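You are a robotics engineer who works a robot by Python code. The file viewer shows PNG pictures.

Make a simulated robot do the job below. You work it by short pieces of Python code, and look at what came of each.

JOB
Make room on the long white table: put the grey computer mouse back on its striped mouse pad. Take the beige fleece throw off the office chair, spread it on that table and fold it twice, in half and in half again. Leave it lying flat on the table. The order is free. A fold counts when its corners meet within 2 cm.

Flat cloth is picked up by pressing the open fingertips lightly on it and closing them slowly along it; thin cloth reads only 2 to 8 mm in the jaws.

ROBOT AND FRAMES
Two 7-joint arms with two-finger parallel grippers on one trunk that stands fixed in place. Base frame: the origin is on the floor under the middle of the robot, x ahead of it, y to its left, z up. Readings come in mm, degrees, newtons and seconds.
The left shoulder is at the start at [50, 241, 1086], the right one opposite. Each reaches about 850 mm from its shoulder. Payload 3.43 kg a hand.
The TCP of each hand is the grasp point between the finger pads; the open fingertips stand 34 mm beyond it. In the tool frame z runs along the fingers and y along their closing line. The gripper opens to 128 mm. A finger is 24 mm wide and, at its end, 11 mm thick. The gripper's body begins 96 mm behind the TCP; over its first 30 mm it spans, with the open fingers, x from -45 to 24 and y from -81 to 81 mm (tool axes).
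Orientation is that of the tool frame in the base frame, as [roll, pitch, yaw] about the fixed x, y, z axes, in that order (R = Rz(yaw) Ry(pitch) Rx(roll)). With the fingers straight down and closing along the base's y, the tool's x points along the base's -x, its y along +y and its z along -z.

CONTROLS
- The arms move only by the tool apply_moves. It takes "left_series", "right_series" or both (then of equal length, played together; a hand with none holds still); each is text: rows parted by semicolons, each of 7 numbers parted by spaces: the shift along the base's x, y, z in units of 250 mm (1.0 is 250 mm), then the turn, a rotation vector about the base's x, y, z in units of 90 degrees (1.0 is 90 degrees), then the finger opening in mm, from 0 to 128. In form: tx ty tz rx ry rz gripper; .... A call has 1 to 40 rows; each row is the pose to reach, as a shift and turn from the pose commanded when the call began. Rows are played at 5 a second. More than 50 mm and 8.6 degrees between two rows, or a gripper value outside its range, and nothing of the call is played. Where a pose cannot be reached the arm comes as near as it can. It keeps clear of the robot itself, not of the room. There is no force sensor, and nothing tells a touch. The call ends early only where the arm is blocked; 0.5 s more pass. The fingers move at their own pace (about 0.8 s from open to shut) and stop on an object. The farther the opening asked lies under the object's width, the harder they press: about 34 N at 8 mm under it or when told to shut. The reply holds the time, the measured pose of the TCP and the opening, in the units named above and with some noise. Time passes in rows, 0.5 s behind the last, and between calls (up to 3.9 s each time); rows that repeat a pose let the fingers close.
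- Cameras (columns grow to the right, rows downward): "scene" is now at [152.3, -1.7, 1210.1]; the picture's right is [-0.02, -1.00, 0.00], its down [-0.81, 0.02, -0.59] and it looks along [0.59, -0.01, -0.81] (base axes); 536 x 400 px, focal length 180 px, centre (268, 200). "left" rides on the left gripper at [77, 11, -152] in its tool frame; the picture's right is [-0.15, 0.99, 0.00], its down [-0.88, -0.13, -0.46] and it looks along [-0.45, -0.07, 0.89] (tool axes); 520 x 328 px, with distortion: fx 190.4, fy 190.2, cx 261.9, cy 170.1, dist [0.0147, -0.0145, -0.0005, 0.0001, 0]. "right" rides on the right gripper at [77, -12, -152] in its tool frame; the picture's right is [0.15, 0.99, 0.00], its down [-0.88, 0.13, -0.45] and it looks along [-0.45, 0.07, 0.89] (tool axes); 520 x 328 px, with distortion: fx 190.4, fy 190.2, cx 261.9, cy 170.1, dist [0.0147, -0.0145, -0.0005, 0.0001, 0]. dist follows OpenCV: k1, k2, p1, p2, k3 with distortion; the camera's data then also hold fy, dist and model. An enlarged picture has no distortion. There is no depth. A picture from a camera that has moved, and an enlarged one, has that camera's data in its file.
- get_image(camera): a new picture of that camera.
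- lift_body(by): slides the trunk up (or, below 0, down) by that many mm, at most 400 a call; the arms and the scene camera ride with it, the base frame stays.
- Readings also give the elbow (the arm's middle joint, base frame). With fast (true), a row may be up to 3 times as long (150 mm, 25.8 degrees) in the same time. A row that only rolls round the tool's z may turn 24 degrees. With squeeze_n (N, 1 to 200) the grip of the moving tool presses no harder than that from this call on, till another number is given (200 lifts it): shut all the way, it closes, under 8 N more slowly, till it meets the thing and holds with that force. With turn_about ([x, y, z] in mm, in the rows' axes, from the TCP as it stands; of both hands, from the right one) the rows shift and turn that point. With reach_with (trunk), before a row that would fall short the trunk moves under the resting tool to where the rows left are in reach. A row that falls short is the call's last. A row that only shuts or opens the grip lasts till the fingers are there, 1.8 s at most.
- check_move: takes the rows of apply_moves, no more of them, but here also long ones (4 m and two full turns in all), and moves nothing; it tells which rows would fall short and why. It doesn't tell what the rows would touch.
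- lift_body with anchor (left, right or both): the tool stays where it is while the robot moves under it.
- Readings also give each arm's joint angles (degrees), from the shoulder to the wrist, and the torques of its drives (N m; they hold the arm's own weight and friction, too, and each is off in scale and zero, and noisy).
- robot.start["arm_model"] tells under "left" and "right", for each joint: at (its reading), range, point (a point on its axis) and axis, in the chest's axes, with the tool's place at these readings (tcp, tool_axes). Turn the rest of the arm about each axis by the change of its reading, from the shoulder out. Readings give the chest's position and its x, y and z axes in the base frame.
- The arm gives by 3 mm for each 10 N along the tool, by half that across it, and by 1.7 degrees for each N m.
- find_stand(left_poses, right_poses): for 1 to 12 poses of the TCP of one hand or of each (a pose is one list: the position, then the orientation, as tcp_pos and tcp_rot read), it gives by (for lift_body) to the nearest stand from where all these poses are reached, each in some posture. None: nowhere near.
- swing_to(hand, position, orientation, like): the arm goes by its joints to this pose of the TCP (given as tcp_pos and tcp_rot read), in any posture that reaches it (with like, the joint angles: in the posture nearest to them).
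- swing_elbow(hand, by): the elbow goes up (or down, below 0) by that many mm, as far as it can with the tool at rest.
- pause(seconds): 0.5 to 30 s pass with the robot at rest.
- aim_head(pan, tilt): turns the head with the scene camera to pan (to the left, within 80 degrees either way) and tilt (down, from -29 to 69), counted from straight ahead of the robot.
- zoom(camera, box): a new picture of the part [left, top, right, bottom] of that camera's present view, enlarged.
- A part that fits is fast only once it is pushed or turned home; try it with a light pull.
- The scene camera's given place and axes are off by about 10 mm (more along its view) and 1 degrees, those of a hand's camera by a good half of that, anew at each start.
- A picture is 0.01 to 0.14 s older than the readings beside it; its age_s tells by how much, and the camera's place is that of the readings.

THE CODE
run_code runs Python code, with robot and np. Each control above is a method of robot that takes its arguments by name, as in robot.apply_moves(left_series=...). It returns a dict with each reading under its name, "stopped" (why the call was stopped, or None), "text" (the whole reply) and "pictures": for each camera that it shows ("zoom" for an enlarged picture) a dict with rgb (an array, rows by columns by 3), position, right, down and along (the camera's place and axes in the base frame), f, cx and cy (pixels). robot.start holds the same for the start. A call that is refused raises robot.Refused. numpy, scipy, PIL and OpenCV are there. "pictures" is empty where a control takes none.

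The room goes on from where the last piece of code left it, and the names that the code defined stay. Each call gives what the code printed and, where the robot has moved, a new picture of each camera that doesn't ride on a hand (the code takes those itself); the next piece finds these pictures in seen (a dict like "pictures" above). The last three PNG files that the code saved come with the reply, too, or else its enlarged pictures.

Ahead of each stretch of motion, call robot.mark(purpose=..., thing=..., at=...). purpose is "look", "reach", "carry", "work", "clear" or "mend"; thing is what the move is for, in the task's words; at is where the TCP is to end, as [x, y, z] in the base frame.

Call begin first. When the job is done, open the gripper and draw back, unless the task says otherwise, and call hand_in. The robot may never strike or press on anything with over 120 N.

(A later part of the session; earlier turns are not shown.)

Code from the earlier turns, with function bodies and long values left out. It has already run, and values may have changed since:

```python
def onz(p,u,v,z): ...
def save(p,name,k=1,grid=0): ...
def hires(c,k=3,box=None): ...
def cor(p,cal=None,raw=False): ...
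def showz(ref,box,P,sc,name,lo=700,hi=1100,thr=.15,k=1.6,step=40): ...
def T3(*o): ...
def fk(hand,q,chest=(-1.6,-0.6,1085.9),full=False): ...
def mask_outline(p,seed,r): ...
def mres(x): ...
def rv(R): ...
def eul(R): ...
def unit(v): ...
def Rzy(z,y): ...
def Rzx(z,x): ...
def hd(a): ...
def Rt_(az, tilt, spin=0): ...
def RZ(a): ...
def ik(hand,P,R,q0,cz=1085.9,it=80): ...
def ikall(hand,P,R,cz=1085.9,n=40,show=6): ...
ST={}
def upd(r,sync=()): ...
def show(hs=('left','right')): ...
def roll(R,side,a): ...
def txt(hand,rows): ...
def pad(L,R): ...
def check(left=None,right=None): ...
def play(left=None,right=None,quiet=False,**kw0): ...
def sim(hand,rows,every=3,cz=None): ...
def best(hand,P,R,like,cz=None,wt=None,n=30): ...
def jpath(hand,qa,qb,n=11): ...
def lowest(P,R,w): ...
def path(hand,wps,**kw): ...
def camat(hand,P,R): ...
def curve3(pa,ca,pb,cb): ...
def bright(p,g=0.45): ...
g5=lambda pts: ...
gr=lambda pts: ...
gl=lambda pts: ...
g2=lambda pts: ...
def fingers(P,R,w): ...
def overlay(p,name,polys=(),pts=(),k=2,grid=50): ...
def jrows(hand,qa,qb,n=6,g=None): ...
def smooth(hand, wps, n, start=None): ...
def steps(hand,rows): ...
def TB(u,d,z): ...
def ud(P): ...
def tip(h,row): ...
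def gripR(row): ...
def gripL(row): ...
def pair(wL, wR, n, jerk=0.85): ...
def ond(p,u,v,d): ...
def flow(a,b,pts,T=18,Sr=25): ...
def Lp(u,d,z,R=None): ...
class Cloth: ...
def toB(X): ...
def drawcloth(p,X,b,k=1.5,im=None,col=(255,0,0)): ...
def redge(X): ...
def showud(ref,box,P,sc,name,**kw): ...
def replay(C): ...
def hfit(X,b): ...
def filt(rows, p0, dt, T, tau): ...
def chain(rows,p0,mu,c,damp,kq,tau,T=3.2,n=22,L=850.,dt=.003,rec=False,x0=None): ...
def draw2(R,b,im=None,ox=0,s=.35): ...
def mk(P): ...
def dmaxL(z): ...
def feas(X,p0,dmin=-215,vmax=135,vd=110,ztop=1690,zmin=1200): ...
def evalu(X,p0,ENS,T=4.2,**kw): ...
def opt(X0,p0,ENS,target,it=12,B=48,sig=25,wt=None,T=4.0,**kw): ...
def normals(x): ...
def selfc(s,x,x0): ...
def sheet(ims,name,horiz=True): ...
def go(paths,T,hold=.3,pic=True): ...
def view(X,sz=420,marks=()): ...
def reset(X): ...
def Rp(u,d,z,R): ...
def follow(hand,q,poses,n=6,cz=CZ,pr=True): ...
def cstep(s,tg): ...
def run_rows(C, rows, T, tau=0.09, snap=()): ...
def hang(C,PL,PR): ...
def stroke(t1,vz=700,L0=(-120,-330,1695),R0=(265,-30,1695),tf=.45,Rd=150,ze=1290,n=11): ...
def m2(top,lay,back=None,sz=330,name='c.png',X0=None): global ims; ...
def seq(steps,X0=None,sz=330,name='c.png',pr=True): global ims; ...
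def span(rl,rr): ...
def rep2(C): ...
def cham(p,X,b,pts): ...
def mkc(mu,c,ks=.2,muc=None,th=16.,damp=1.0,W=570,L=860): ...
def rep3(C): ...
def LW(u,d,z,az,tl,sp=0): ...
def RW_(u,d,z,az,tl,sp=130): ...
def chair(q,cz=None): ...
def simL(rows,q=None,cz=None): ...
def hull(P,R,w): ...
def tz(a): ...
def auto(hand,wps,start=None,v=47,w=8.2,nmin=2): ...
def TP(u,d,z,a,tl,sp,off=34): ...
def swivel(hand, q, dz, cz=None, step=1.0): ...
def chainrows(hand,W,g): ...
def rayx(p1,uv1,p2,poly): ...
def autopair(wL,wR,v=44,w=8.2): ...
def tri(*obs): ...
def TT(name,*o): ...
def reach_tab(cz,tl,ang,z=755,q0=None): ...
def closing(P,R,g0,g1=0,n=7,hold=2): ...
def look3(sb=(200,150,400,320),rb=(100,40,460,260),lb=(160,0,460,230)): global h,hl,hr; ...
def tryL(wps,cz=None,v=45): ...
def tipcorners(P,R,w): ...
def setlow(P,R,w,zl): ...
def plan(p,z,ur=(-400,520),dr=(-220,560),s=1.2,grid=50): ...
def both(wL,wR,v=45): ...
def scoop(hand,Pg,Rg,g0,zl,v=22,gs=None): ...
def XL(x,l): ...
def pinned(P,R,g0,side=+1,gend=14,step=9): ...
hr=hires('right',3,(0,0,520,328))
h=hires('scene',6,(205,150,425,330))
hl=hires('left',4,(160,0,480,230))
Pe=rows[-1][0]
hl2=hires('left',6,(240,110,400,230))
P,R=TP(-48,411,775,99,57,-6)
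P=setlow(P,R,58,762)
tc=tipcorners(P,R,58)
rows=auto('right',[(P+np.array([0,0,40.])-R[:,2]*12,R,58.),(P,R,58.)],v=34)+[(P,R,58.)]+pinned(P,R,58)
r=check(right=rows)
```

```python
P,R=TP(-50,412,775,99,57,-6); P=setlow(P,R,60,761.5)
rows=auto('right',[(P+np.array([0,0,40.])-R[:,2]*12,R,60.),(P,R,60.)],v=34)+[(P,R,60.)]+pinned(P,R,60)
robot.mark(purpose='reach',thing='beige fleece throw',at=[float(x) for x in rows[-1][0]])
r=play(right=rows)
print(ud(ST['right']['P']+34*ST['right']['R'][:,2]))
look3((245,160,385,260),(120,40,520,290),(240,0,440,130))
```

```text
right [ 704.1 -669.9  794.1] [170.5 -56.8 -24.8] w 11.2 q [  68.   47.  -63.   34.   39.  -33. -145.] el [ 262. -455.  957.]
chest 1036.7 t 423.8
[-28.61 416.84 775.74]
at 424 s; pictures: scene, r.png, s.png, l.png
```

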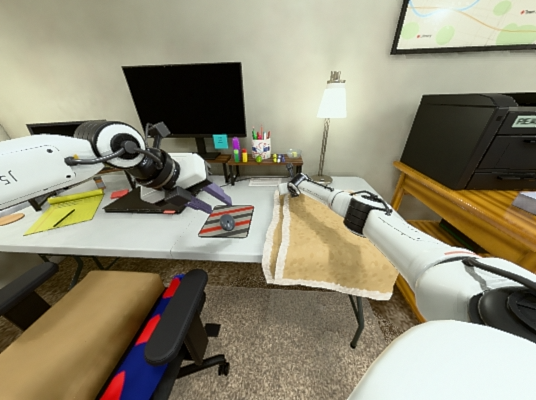

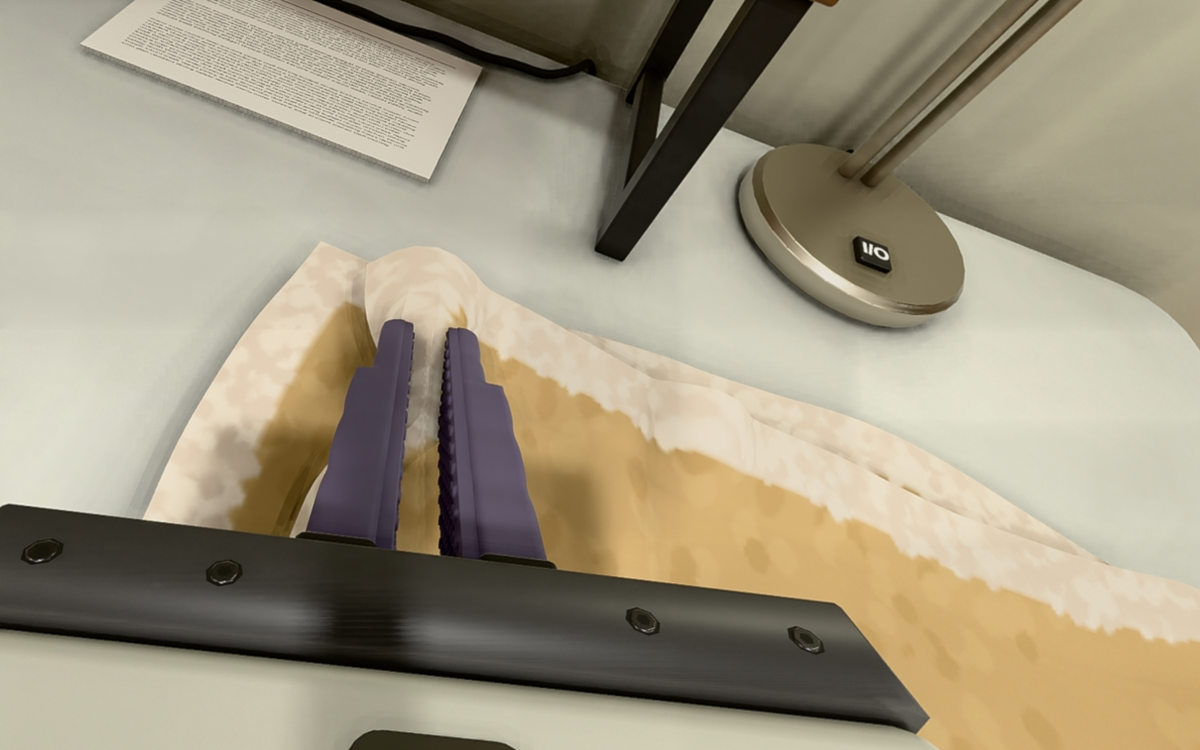

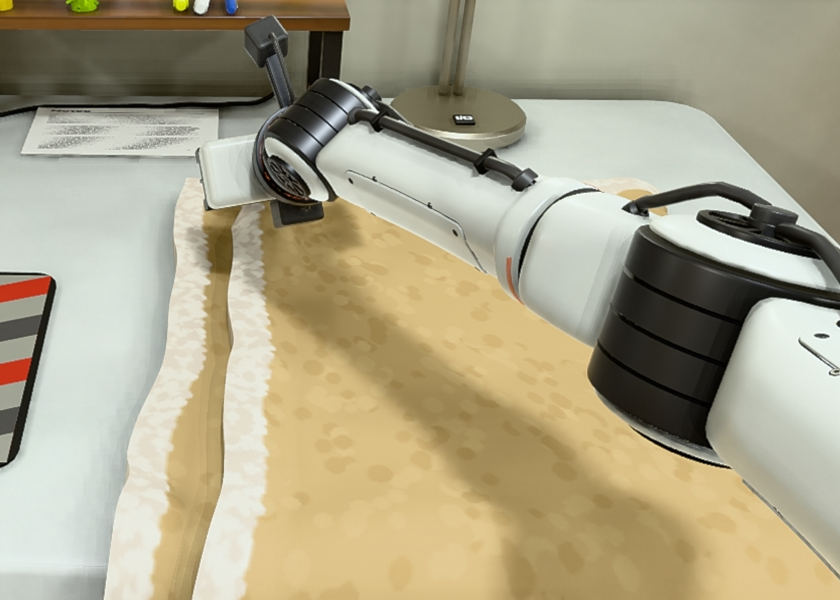

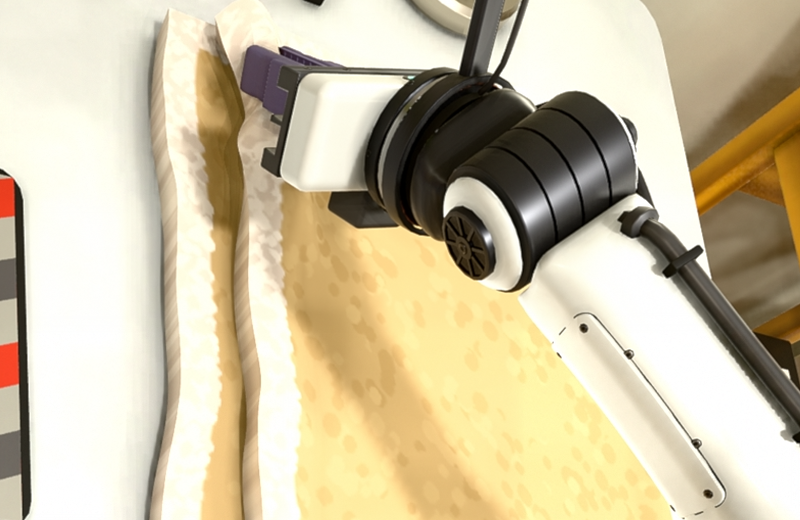

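```python
wps=[TP(-30,411,812,99,58,-6)+(0.,),TP(-46,406,836,99,59,-6)+(0.,),TP(-60,416,810,98,61,-6)+(0.,),TP(-58,423,788,97,62,-6)+(0.,)]
rows=auto('right',wps,v=24)
r=check(right=rows)
if 'every row' in r['text']:
    robot.mark(purpose='work',thing='beige fleece throw',at=[float(x) for x in rows[-1][0]])
    r=play(right=rows)
    look3((245,160,385,260),(120,40,520,290),(240,0,440,130))
```

```text
check 9 : every row is in reach
right [ 728.8 -650.3  802.5] [168.6 -61.4 -24.8] w 11.1 q [  69.   42.  -63.   30.   27.  -31. -134.] el [ 283. -435.  957.]
chest 1036.7 t 426.1
at 426 s; pictures: scene, r.png, s.png, l.png
```

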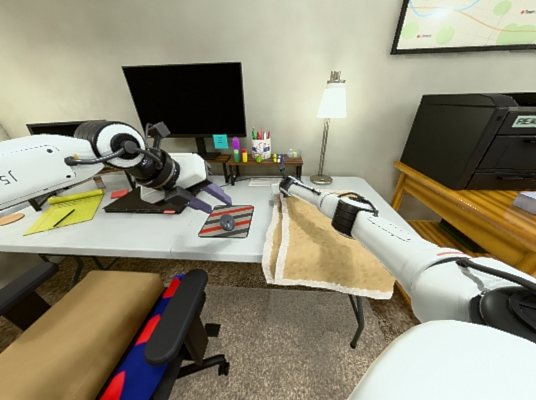

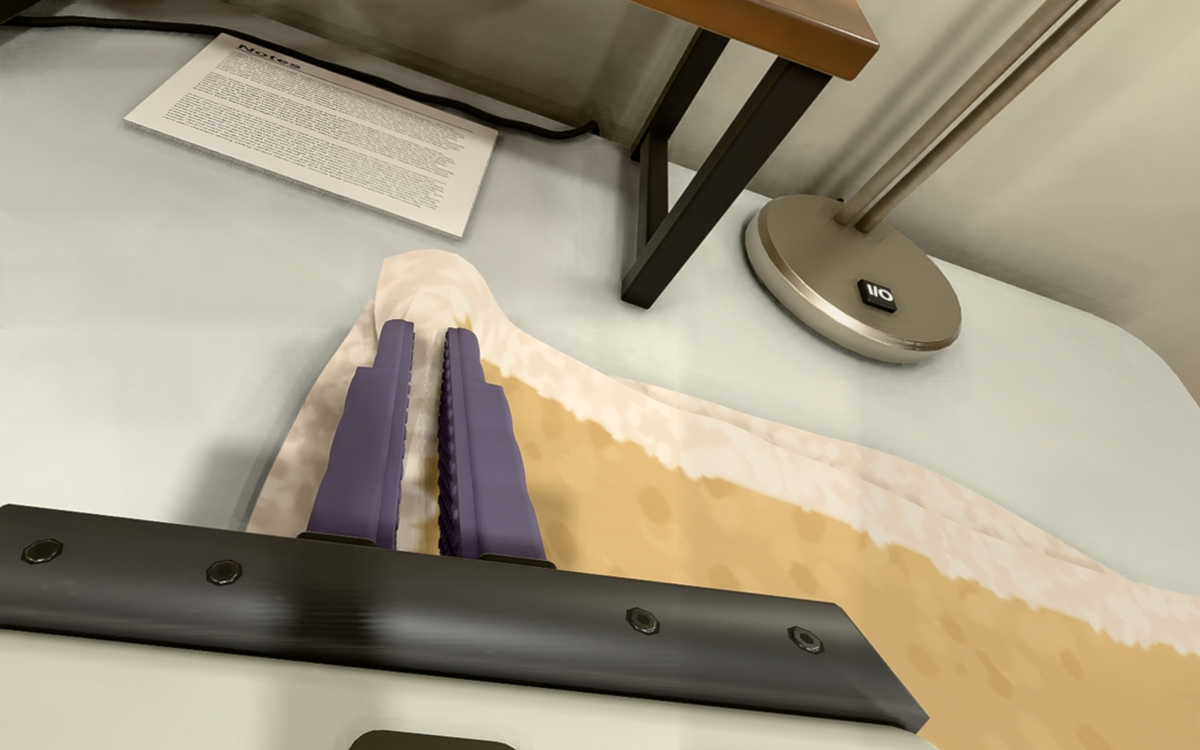

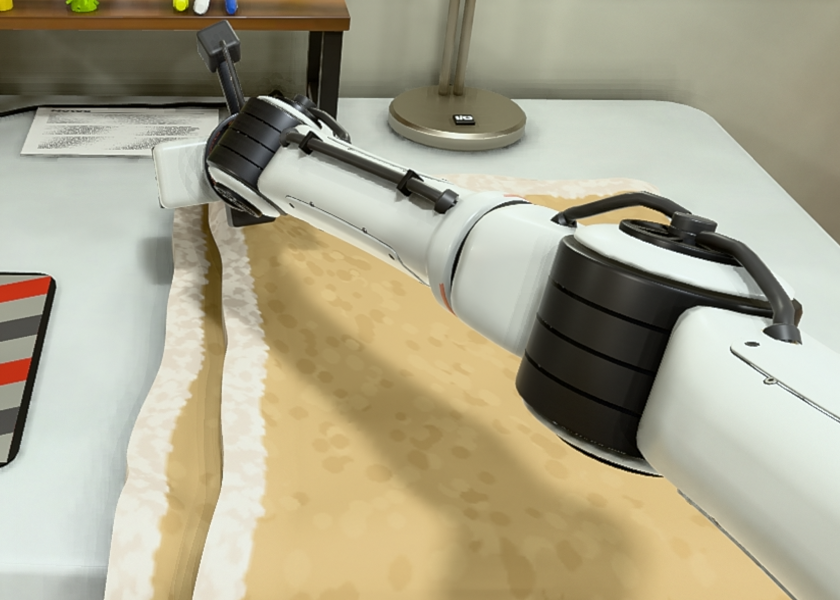

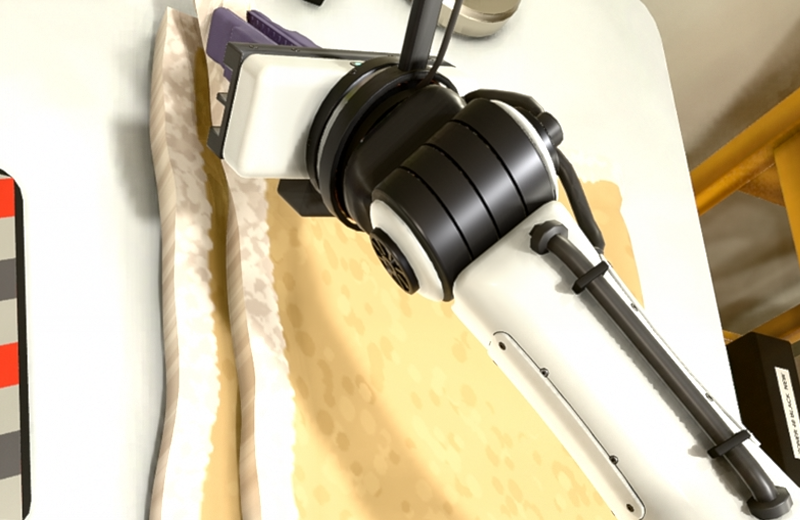

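```python
P,R=TP(-58,425,777,97,62,-6); P=setlow(P,R,11,765)
rows=[(P,R,0.)]
for g in (20,30,42,54):
    rows.append((P-R[:,1]*(g-11)/2,R,float(g)))
Pe=rows[-1][0]
rows+=[rows[-1]]
rows+=auto('right',[(Pe+np.array([0,0,30.])-R[:,2]*12,R,54.),TP(-45,290,870,100,50,-6)+(62.,)],start=rows[-1],v=36)
r=check(right=rows)
if 'every row' in r['text']:
    robot.mark(purpose='clear',thing='beige fleece throw',at=[float(x) for x in rows[-1][0]])
    r=play(right=rows)
    look3((205,150,425,330),(120,40,520,290),(240,0,440,130))
```

```text
check 16 : every row is in reach
right [ 627.7 -570.   890.9] [173.3 -50.1 -25.8] w 62.2 q [  71.   66.  -62.   83.   42.  -66. -132.] el [ 186. -517. 1000.]
chest 1037.1 t 429.9
at 430 s; pictures: scene, r.png, s.png, l.png
```

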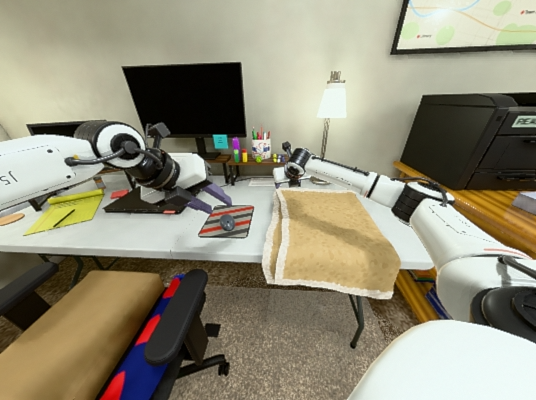

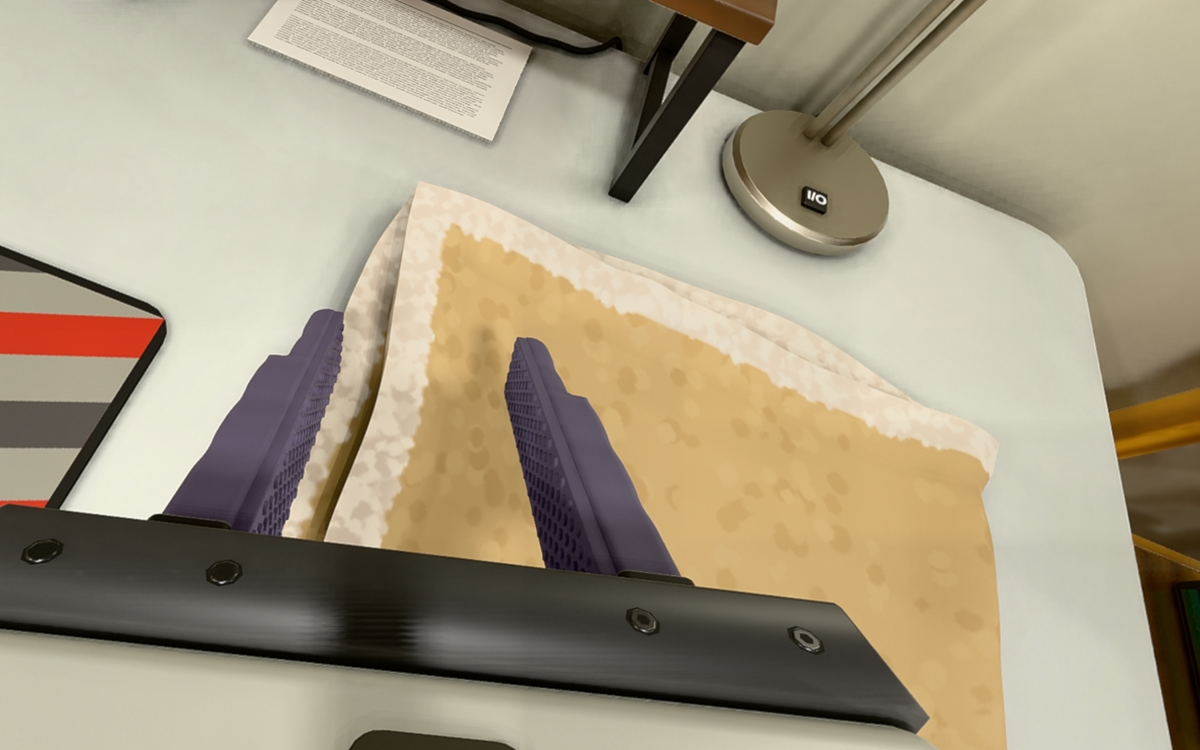

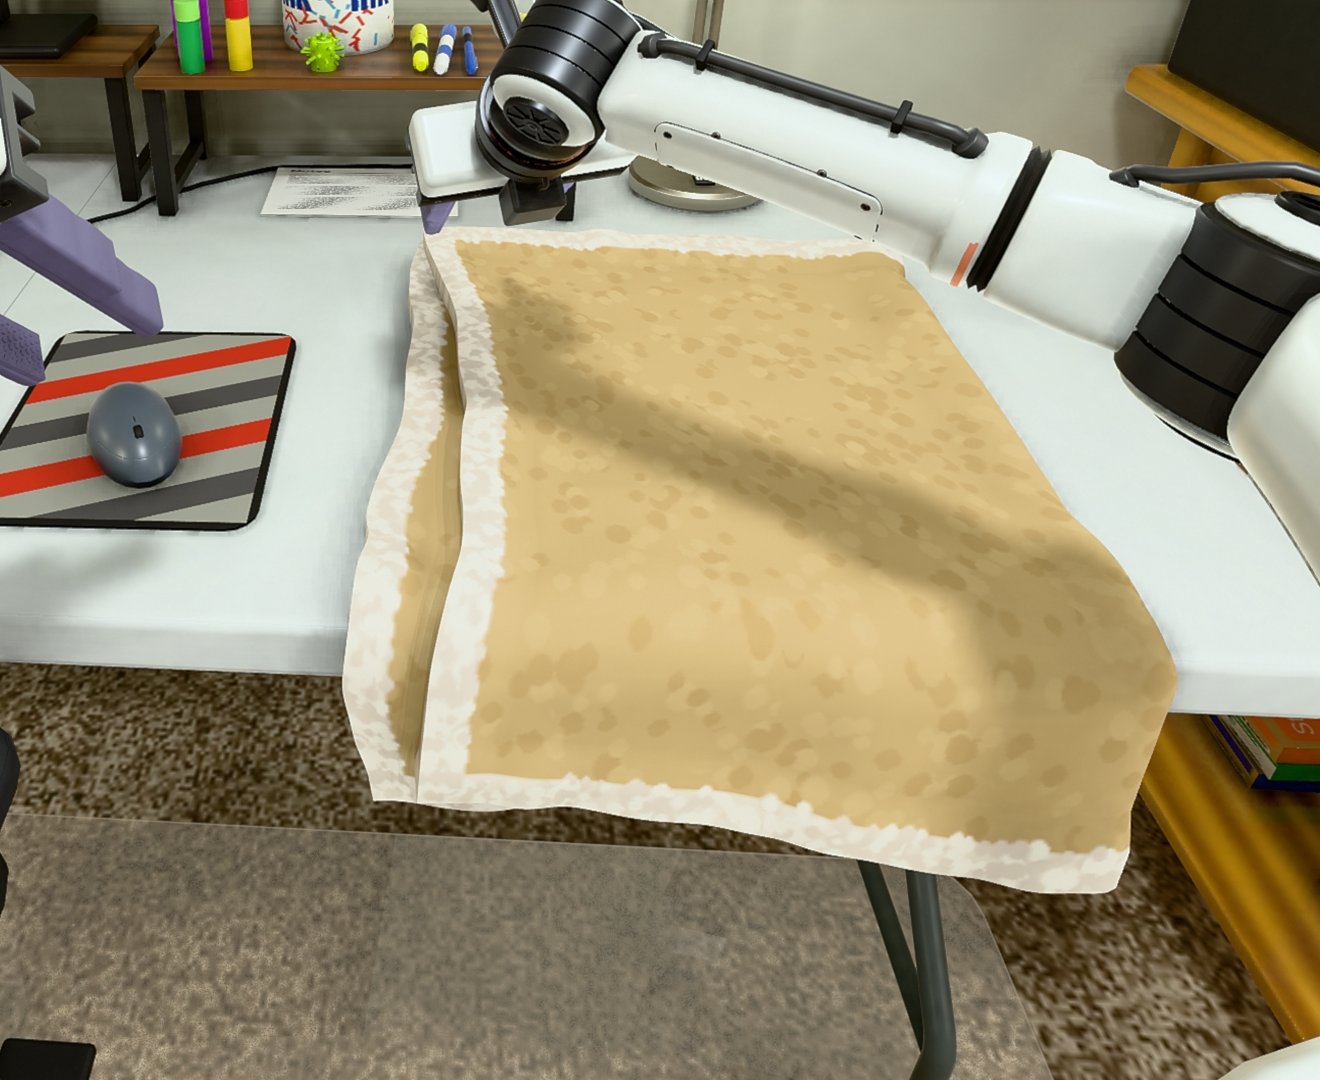

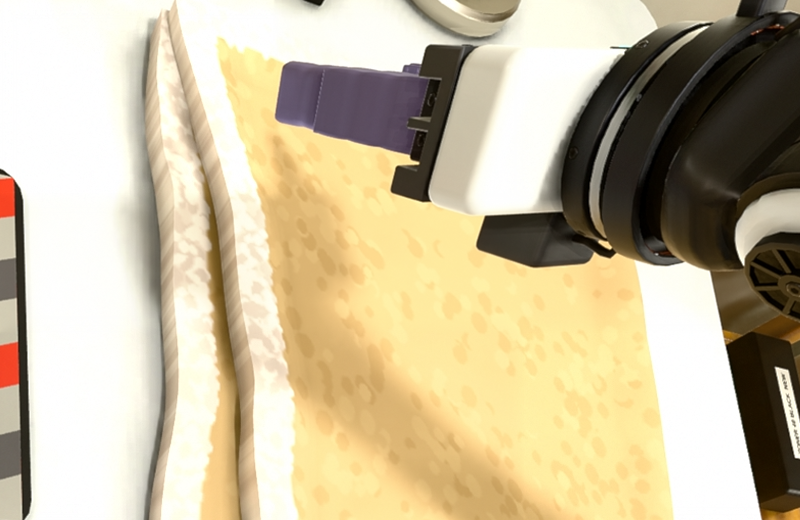

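```python
TT('A',(hr,418,181),(h,424,233))
def ond(p,x,y,d):
    a=ud(onz(cor(p),x,y,700)); b=ud(onz(cor(p),x,y,600)); t=(d-a[1])/(b[1]-a[1]); return (a+(b-a)*t).round()
for nm,(x,y) in dict(Fn=(1117,888),Fn2=(1129,850),cr1=(1150,760),cr2=(1175,690),hem1=(1040,893),hem2=(900,868),hem3=(700,828),hem4=(560,808),D=(418,802),C=(373,800)).items():
    print(nm,[tuple(ond(h,x,y,d)) for d in (-20,-50,-80)])
hf=hires('left',4,(280,100,480,260)); hf['cam']='left'; save(hf,'l.png',1,False)
h2=hires('scene',5,(300,200,500,380)); h2['cam']='scene'; save(h2,'s.png',1,False)
print(robot.start['arm_model']['right'])
```

```text
A [-91. 461. 765.] [0.5 0.5]
Fn [(np.float64(337.0), np.float64(-20.0), np.float64(572.0)), (np.float64(308.0), np.float64(-50.0), np.float64(618.0)), (np.float64(279.0), np.float64(-80.0), np.float64(664.0))]
Fn2 [(np.float64(333.0), np.float64(-20.0), np.float64(608.0)), (np.float64(304.0), np.float64(-50.0), np.float64(652.0)), (np.float64(275.0), np.float64(-80.0), np.float64(695.0))]
cr1 [(np.float64(320.0), np.float64(-20.0), np.float64(687.0)), (np.float64(292.0), np.float64(-50.0), np.float64(724.0)), (np.float64(264.0), np.float64(-80.0), np.float64(762.0))]
cr2 [(np.float64(315.0), np.float64(-20.0), np.float64(742.0)), (np.float64(287.0), np.float64(-50.0), np.float64(775.0)), (np.float64(260.0), np.float64(-80.0), np.float64(809.0))]
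hem1 [(np.float64(296.0), np.float64(-20.0), np.float64(563.0)), (np.float64(270.0), np.float64(-50.0), np.float64(610.0)), (np.float64(244.0), np.float64(-80.0), np.float64(656.0))]
hem2 [(np.float64(210.0), np.float64(-20.0), np.float64(581.0)), (np.float64(190.0), np.float64(-50.0), np.float64(626.0)), (np.float64(170.0), np.float64(-80.0), np.float64(671.0))]
hem3 [(np.float64(89.0), np.float64(-20.0), np.float64(609.0)), (np.float64(77.0), np.float64(-50.0), np.float64(653.0)), (np.float64(66.0), np.float64(-80.0), np.float64(696.0))]
hem4 [(np.float64(5.0), np.float64(-20.0), np.float64(622.0)), (np.float64(0.0), np.float64(-50.0), np.float64(664.0)), (np.float64(-5.0), np.float64(-80.0), np.float64(706.0))]
D [(np.float64(-79.0), np.float64(-20.0), np.float64(621.0)), (np.float64(-78.0), np.float64(-50.0), np.float64(663.0)), (np.float64(-77.0), np.float64(-80.0), np.float64(706.0))]
C [(np.float64(-106.0), np.float64(-20.0), np.float64(621.0)), (np.float64(-103.0), np.float64(-50.0), np.float64(663.0)), (np.float64(-100.0), np.float64(-80.0), np.float64(705.0))]
{'at': [-15.65, 142.4, 50.1, 88.24, 142.23, -107.46, 38.2], 'range': [[-66.0, 170.0], [-23.0, 147.0], [-147.0, 147.0], [2.0, 144.0], [-164.0, 164.0], [-115.0, 115.0], [-172.0, 172.0]], 'point': [[50.0, -176.7, 0.0], [50.0, -241.1, 0.0], [69.9, -297.9, 71.0], [131.2, -418.1, 242.1], [207.0, -374.2, 286.0], [360.0, -254.1, 347.4], [360.1, -254.0, 292.4]], 'axis': [[0.0, -1.0, 0.0], [-0.9629, 0.0, 0.2698], [0.2138, -0.6101, 0.7629], [-0.6331, 0.5082, 0.5838], [0.7502, 0.5888, 0.301], [0.6173, -0.7867, 0.0003], [0.0009, 0.0003, -1.0]], 'slides': [False, False, False, False, False, False, False], 'tcp': [360.2, -254.0, 111.4], 'tool_axes': [[-1.0, 0.0014, -0.0009], [0.0014, 1.0, 0.0003], [0.0009, 0.0003, -1.0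]]}
at 430 s; pictures: l.png, s.png
```

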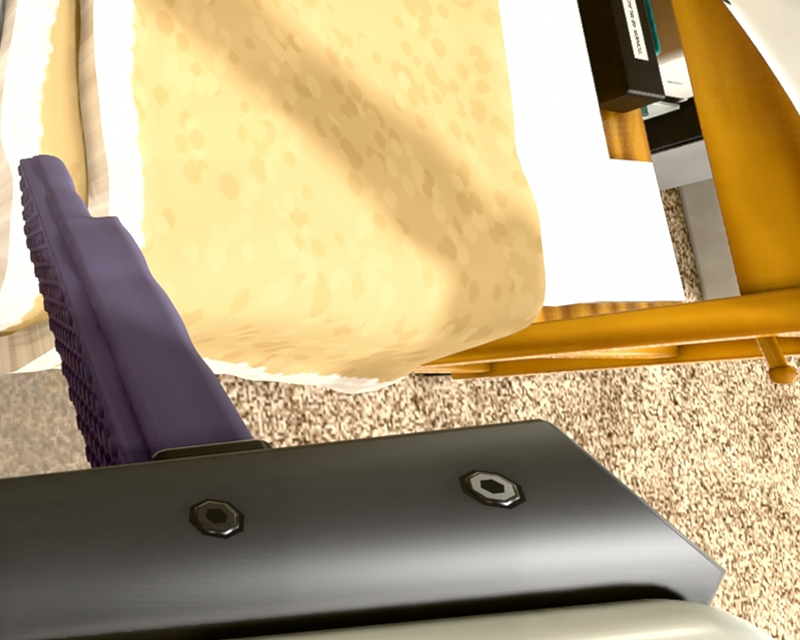

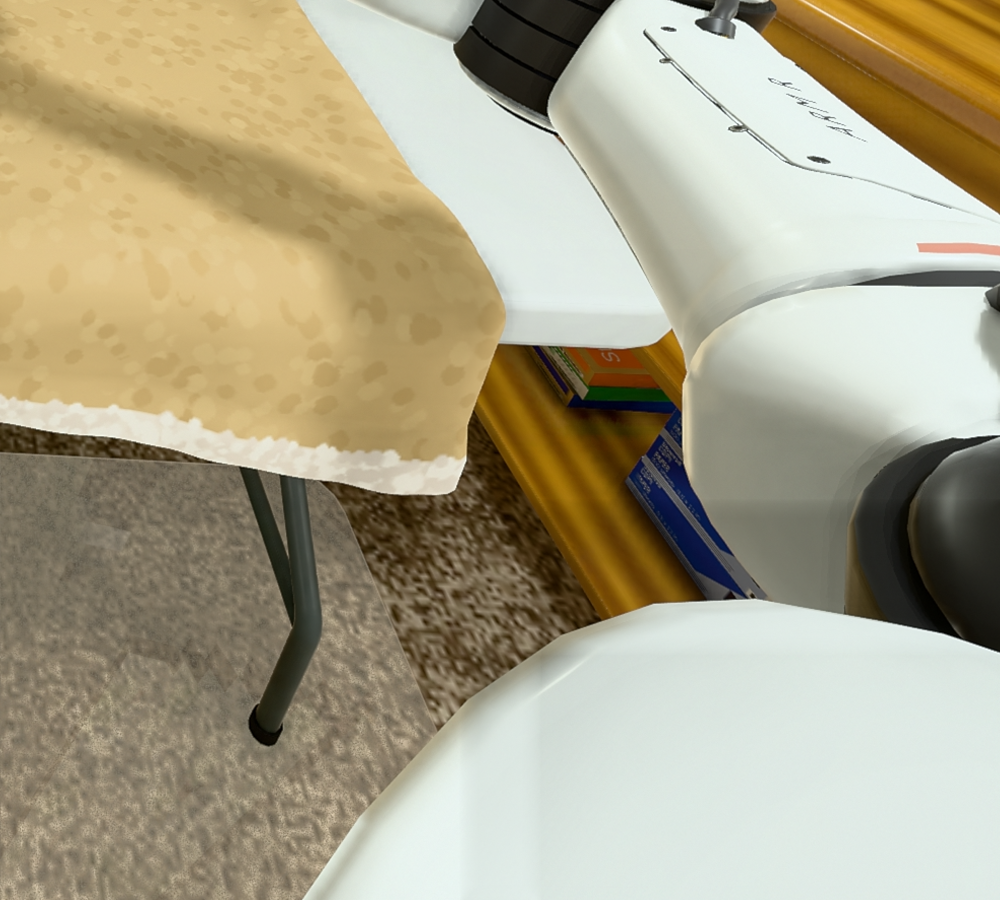

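```python
lim=np.array(robot.start['arm_model']['right']['range'])
def seeds(P,R,cz,n=60,hand='right'):
    rng=np.random.default_rng(1); out=[]
    L=np.array(robot.start['arm_model'][hand]['range'])
    for i in range(n):
        q0=L[:,0]+rng.random(7)*(L[:,1]-L[:,0]); q=q0
        for k in range(3): q,a,b=ik(hand,P,R,q,cz)
        if a<1 and b<1: out.append(q)
    return out
for cz in (1037,1200):
  for sp in (-180,0):
    P,R=TP(272,-35,640,150,80,sp)
    S=seeds(P,R,cz,30)
    print(cz,sp,len(S))
    for q in sorted(S,key=lambda q:-np.min(np.minimum(q-lim[:,0],lim[:,1]-q)))[:6]:
        pts=fk('right',q,(-1.6,-.6,cz),True)[2]
        print('   ',np.round(q).astype(int),'el',ud(pts[3]).round(),'wr',ud(pts[5]).round())
```

```text
1037 -180 19
    [-36  23  64  60 -55  88  69] el [ 344. -394.  806.] wr [ 502. -168.  687.]
    [-48  75 -47  60  65  93  15] el [ 389. -213.  962.] wr [ 502. -168.  687.]
    [146 103 112  60  72  97  14] el [ 378. -198.  959.] wr [ 502. -168.  687.]
    [ -21   19   85   60  100 -102 -105] el [ 291. -367.  768.] wr [ 502. -168.  687.]
    [-58  41  28  60  -4  75  46] el [ 415. -361.  900.] wr [ 502. -168.  687.]
    [-16  18  92  60 -89 108  76] el [ 275. -351.  760.] wr [ 502. -168.  687.]
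1037 0 23
    [-42  25  56  60 135 -84  65] el [ 363. -396.  825.] wr [ 502. -168.  687.]
    [ -33   21   69   60  -60   91 -109] el [ 333. -391.  796.] wr [ 502. -168.  687.]
    [ -43   26   54   60  -41   83 -116] el [ 369. -395.  832.] wr [ 502. -168.  687.]
    [ -26   19   78   60  -72   98 -106] el [ 308. -378.  778.] wr [ 502. -168.  687.]
    [ 154  103  102   60 -106  -99   13] el [ 372. -192.  957.] wr [ 502. -168.  687.]
    [ -23   19   82   60  -77  100 -105] el [ 298. -372.  772.] wr [ 502. -168.  687.]
1200 -180 0
1200 0 0
at 430 s; pictures: none, as the robot has not moved
```

```python
q0=ST['right']['q']
for cz in (1037,1080,1120):
  for a,tl in ((90,45),(95,60),(100,55),(90,30),(90,65)):
    print(cz,a,tl)
    Q=follow('right',q0,[TP(-45,150,850,a,tl,-6),TP(-38,35,776,a,tl,-6),TP(-50,45,850,a,tl,-6),TP(-85,35,780,a,tl,-6)],cz=cz)
for a,tl in ((90,45),(95,60),(100,55),(90,65)):
    rows=[TP(-45,150,850,a,tl,-6)+(62.,),TP(-38,35,776,a,tl,-6)+(62.,),TP(-50,45,850,a,tl,-6)+(62.,),TP(-85,35,780,a,tl,-6)+(62.,)]
    check(right=rows)
```

```text
1037 90 45
   [  68   69  -63  110   40  -92 -106] 0.0 0.0 el [248. -91. 997.] wr [ -45.  -41. 1041.]
   [  58   69  -70  131   31 -100  -85] 0.0 0.0 el [257. -98. 974.] wr [ -38. -156.  967.]
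   [  67   67  -63  129   41 -107  -92] 0.0 0.0 el [241. -89. 992.] wr [ -50. -146. 1041.]
   [  61   59  -70  124   31 -105  -86] 0.0 0.0 el [207. -86. 958.] wr [ -85. -156.  971.]
1037 95 60
   [ 61  73 -67 120  20 -85 -98] 0.0 0.0 el [ 275. -104.  992.] wr [-24. -83. 985.]
   [  49   69  -76  135    5 -100  -82] 0.0 0.0 el [ 265. -107.  957.] wr [ -17. -198.  911.]
   [  59   69  -68  138   17 -105  -90] 0.0 0.0 el [257. -98. 977.] wr [ -29. -188.  985.]
   [  53   59  -76  130    6 -105  -85] 0.0 0.0 el [217. -96. 935.] wr [ -64. -198.  915.]
1037 100 55
   [  62   77  -65  119   29  -79 -105] 0.0 0.0 el [ 291. -110. 1004.] wr [  -6.  -68. 1005.]
   [ 51  75 -74 137  13 -91 -86] 0.0 0.0 el [ 289. -113.  979.] wr [   1. -183.  931.]
   [ 61  75 -66 138  27 -97 -94] 0.0 0.0 el [ 281. -106.  996.] wr [ -11. -173. 1005.]
   [ 54  65 -73 132  14 -97 -88] 0.0 0.0 el [241. -97. 954.] wr [ -46. -183.  935.]
1037 90 30
   [  74   65  -60   97   56  -96 -117] 0.0 0.0 el [ 228.  -83. 1005.] wr [ -45.   15. 1084.]
   [ 63  71 -64 122  52 -96 -94] 0.0 0.0 el [262. -97. 990.] wr [ -38. -100. 1010.]
   [  72   67  -59  119   59 -106 -100] 0.0 0.0 el [ 240.  -87. 1004.] wr [ -50.  -90. 1084.]
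   [  66   61  -65  116   51 -100  -94] 0.0 0.0 el [213. -83. 976.] wr [ -85. -100. 1014.]
1037 90 65
   [ 59  69 -69 119  12 -92 -93] 0.0 0.0 el [255. -97. 978.] wr [-45. -95. 964.]
   [  48   63  -78  132   -2 -109  -79] 0.0 0.0 el [ 240. -103.  934.] wr [ -38. -210.  890.]
   [  57   63  -71  136    8 -113  -88] 0.0 0.0 el [231. -93. 957.] wr [ -50. -200.  964.]
   [  52   54  -78  126   -1 -112  -82] 0.0 0.0 el [193. -97. 917.] wr [ -85. -210.  894.]
1080 90 45
   [  63   69  -65  110   36  -88 -102] 0.0 0.0 el [ 251.  -93. 1029.] wr [ -45.  -41. 1041.]
   [ 53  68 -73 128  25 -96 -82] 0.0 0.0 el [ 256. -101. 1002.] wr [ -38. -156.  967.]
   [  61   67  -66  129   35 -103  -89] 0.0 0.0 el [ 245.  -93. 1021.] wr [ -50. -146. 1041.]
   [  56   58  -73  122   25 -100  -84] 0.0 0.0 el [208. -91. 984.] wr [ -85. -156.  971.]
1080 95 60
   [ 56  72 -69 118  15 -82 -93] 0.0 0.0 el [ 273. -105. 1022.] wr [-24. -83. 985.]
   [ 44  67 -78 131  -1 -97 -78] 0.0 0.0 el [ 261. -111.  982.] wr [ -17. -198.  911.]
   [  53   68  -72  135   10 -102  -86] 0.0 0.0 el [ 258. -102. 1004.] wr [ -29. -188.  985.]
   [  48   58  -78  125    1 -101  -82] 0.0 0.0 el [ 217. -103.  960.] wr [ -64. -198.  915.]
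1080 100 55
   [  57   76  -68  118   24  -75 -100] 0.0 0.0 el [ 289. -111. 1037.] wr [  -6.  -68. 1005.]
   [ 45  73 -77 133   6 -88 -82] 0.0 0.0 el [ 284. -115. 1005.] wr [   1. -183.  931.]
   [ 54  74 -69 136  19 -93 -90] 0.0 0.0 el [ 281. -108. 1025.] wr [ -11. -173. 1005.]
   [ 49  63 -76 128   8 -93 -85] 0.0 0.0 el [ 240. -102.  980.] wr [ -46. -183.  935.]
1080 90 30
   [  69   66  -62   97   54  -90 -115] 0.0 0.0 el [ 234.  -86. 1037.] wr [ -45.   15. 1084.]
   [ 58  70 -67 121  47 -91 -92] 0.0 0.0 el [ 262. -100. 1021.] wr [ -38. -100. 1010.]
   [  67   68  -62  119   55 -100  -98] 0.0 0.0 el [ 247.  -91. 1036.] wr [ -50.  -90. 1084.]
   [ 61  61 -68 115  46 -95 -92] 0.0 0.0 el [ 215.  -87. 1005.] wr [ -85. -100. 1014.]
1080 90 65
   [ 55  67 -71 116   7 -90 -89] 0.0 0.0 el [ 253.  -99. 1006.] wr [-45. -95. 964.]
   [  43   61  -80  127   -7 -106  -76] 0.0 0.0 el [ 237. -110.  959.] wr [ -38. -210.  890.]
   [  51   62  -74  132    2 -110  -84] 0.0 0.0 el [233. -99. 983.] wr [ -50. -200.  964.]
   [  47   52  -79  121   -5 -108  -79] 0.0 0.0 el [ 193. -105.  942.] wr [ -85. -210.  894.]
1120 90 45
   [ 59  68 -67 108  32 -84 -99] 0.0 0.0 el [ 250.  -95. 1058.] wr [ -45.  -41. 1041.]
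   [ 48  66 -75 124  20 -92 -80] 0.0 0.0 el [ 252. -105. 1027.] wr [ -38. -156.  967.]
   [ 56  66 -69 127  30 -99 -86] 0.0 0.0 el [ 246.  -96. 1048.] wr [ -50. -146. 1041.]
   [ 51  57 -74 118  20 -97 -82] 0.0 0.0 el [ 207.  -97. 1008.] wr [ -85. -156.  971.]
1120 95 60
   [ 51  70 -72 115  10 -80 -89] 0.0 0.0 el [ 268. -106. 1049.] wr [-24. -83. 985.]
   [ 40  64 -80 125  -6 -95 -75] 0.0 0.0 el [ 256. -115. 1004.] wr [ -17. -198.  911.]
   [ 47  67 -74 132   4 -99 -83] 0.0 0.0 el [ 256. -106. 1029.] wr [ -29. -188.  985.]
   [ 43  56 -79 120  -4 -98 -79] 0.0 0.0 el [ 215. -110.  983.] wr [ -64. -198.  915.]
1120 100 55
   [ 53  75 -70 115  18 -72 -96] 0.0 0.0 el [ 285. -111. 1065.] wr [  -6.  -68. 1005.]
   [ 41  70 -78 128   0 -86 -79] 0.0 0.0 el [ 277. -117. 1028.] wr [   1. -183.  931.]
   [ 49  72 -72 133  12 -90 -87] 0.0 0.0 el [ 279. -110. 1051.] wr [ -11. -173. 1005.]
   [ 44  61 -77 123   2 -90 -82] 0.0 0.0 el [ 236. -108. 1003.] wr [ -46. -183.  935.]
1120 90 30
   [  65   66  -64   97   52  -85 -112] 0.0 0.0 el [ 237.  -89. 1067.] wr [ -45.   15. 1084.]
   [ 53  69 -70 119  42 -86 -90] 0.0 0.0 el [ 260. -102. 1049.] wr [ -38. -100. 1010.]
   [ 62  68 -64 119  51 -95 -95] 0.0 0.0 el [ 250.  -94. 1065.] wr [ -50.  -90. 1084.]
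   [ 57  60 -70 113  42 -91 -90] 0.0 0.0 el [ 215.  -91. 1031.] wr [ -85. -100. 1014.]
1120 90 65
   [ 51  65 -73 113   3 -87 -85] 0.0 0.0 el [ 248. -102. 1032.] wr [-45. -95. 964.]
   [  39   58  -82  121  -11 -102  -72] 0.0 0.0 el [ 233. -117.  982.] wr [ -38. -210.  890.]
   [  46   61  -76  128   -3 -107  -81] 0.0 0.0 el [ 232. -105. 1007.] wr [ -50. -200.  964.]
   [  43   50  -81  116   -9 -105  -76] 0.0 0.0 el [ 191. -114.  965.] wr [ -85. -210.  894.]
check 4 : every row is in reach
check 4 : every row is in reach
check 4 : every row is in reach
check 4 : every row is in reach
at 430 s; pictures: scene
```

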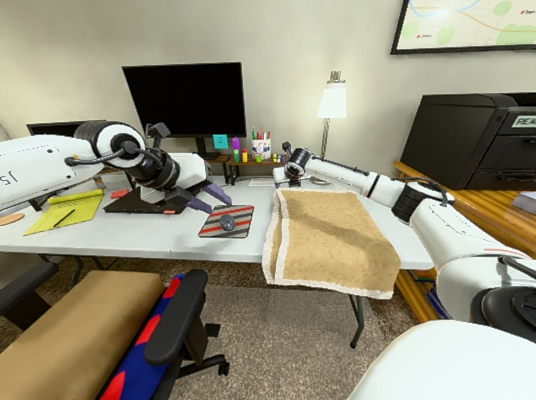

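```python
def hpts(P,R,w,hand='right'):
    pts=[]
    for z in np.linspace(-96,34,8):
        for sy in(-1,1):
            for x in(-12,12): pts.append((x,sy*(w/2+(11 if z>0 else 22)),z))
    for z in (-96,-128,-160):
        for x in (-45,-10,24):
            for y in np.linspace(-81,81,7): pts.append((x,y,z))
    for z in (-180,-210,-240,-280):
        for a in np.linspace(0,2*np.pi,8,endpoint=False): pts.append((55*np.cos(a),55*np.sin(a),z))
    for x in (50,77,105):
        for y in (-35,0,35):
            for z in (-145,-175,-200): pts.append((x,y,z))
    return P+np.array(pts,float)@R.T
from scipy.spatial.distance import cdist
Lh=hpts(ST['left']['P'],ST['left']['R'],50)
print('L hull u max',ud(Lh)[:,0].max().round())
for pose in [TP(-45,150,850,98,52,-6),TP(-38,35,776,98,52,-6),TP(-50,45,850,98,52,-6),TP(-85,35,780,98,52,-6),TP(-85,35,860,98,52,-6)]:
    print(cdist(hpts(*pose,60),Lh).min().round())
for (x,y) in [(462,520),(455,570),(445,610),(435,650),(428,700)]:
    print('upper',ud(onz(cor(h),x,y,774)).round())
for (x,y) in [(367,520),(357,570),(348,610),(345,650)]:
    print('lower',ud(onz(cor(h),x,y,757)).round())
P,R=TP(-34,48,775,96,52,-6); P=setlow(P,R,60,760.5)
print(ud(tipcorners(P,R,60)).round())
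overlay(h,'o.png',fingers(P,R,60),(),1,0)
```

```text
L hull u max -171.0
89.0
117.0
75.0
71.0
48.0
upper [-56.  58. 774.]
upper [-60.  17. 774.]
upper [-65. -14. 774.]
upper [-70. -42. 774.]
upper [-72. -73. 774.]
lower [-114.   75.  757.]
lower [-116.   32.  757.]
lower [-119.    0.  757.]
lower [-118.  -28.  757.]
[[-61.  36. 761.]
 [-72.  34. 760.]
 [ -3.  46. 766.]
 [  8.  48. 767.]
 [-65.  50. 780.]
 [-76.  48. 779.]
 [ -7.  60. 785.]
 [  4.  62. 786.]]
at 430 s; pictures: o.png
```

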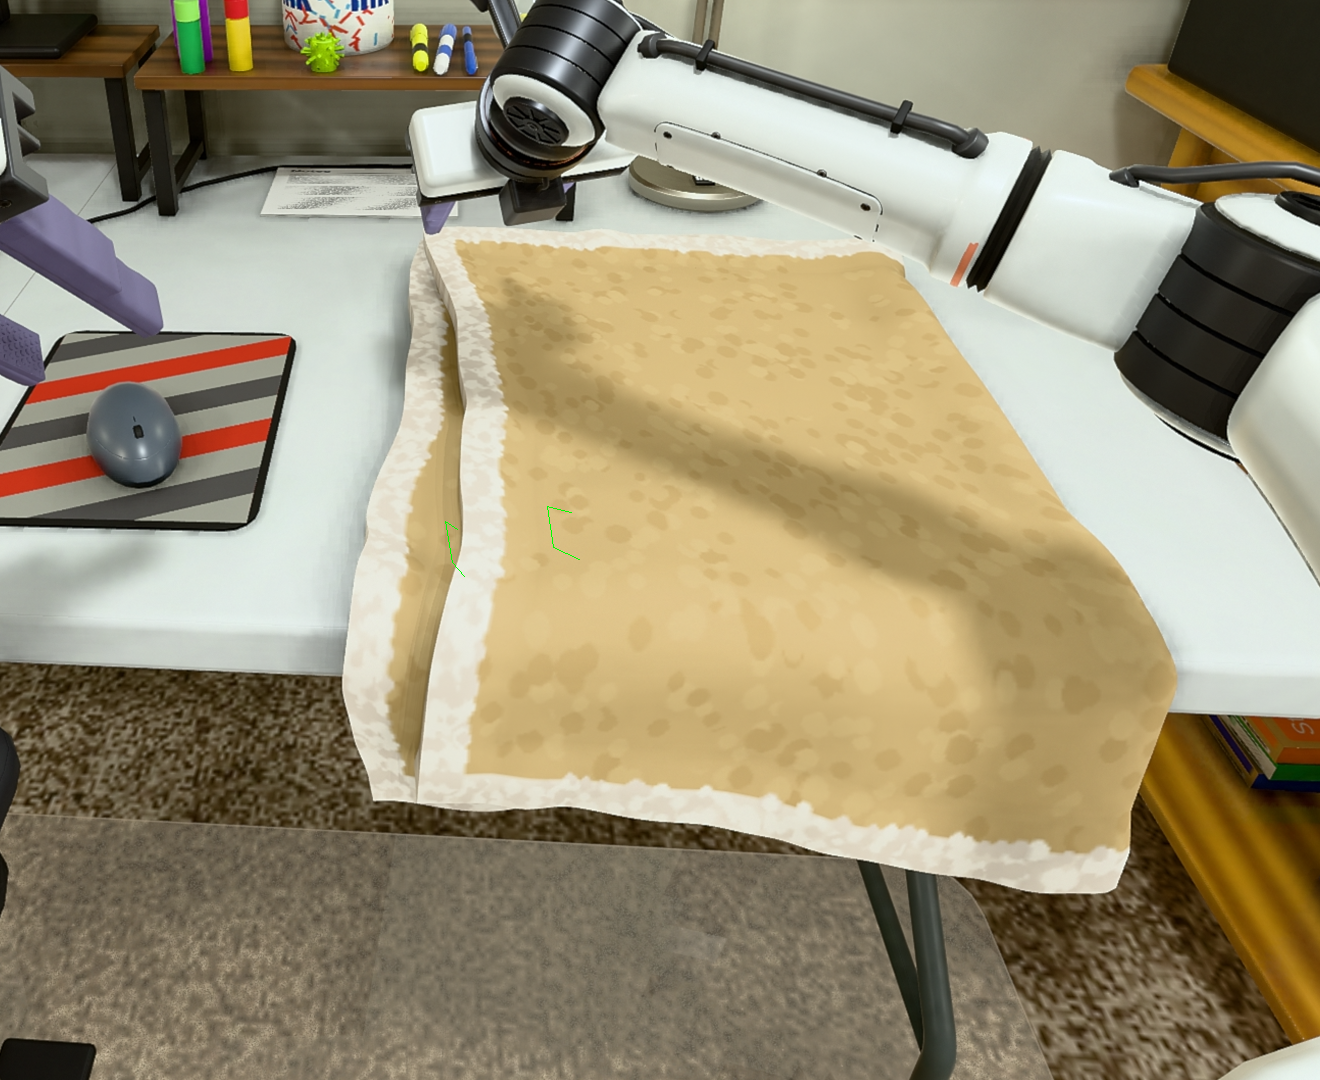

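```python
P,R=TP(-37,52,775,95,52,-6); P=setlow(P,R,62,760.5)
rows=auto('right',[TP(-40,130,850,97,51,-6)+(62.,),(P+np.array([0,0,36.])-R[:,2]*4,R,62.),(P,R,62.)],v=42)+[(P,R,62.)]+pinned(P,R,62)
r=check(right=rows)
if 'every row' in r['text']:
    robot.mark(purpose='reach',thing='beige fleece throw',at=[float(x) for x in rows[-1][0]])
    r=play(right=rows)
    print(ud(ST['right']['P']+34*ST['right']['R'][:,2]))
    look3((205,150,425,330),(120,40,520,290),(160,0,460,230))
```

```text
check 22 : every row is in reach
right [ 441.5 -424.5  794.5] [172.5 -51.9 -30.3] w 8.0 q [ 51.  78. -71. 134.  19. -90. -86.] el [ 118. -542.  992.]
chest 1037.1 t 439.4
[-14.46  56.14 773.7 ]
at 439 s; pictures: scene, r.png, s.png, l.png
```

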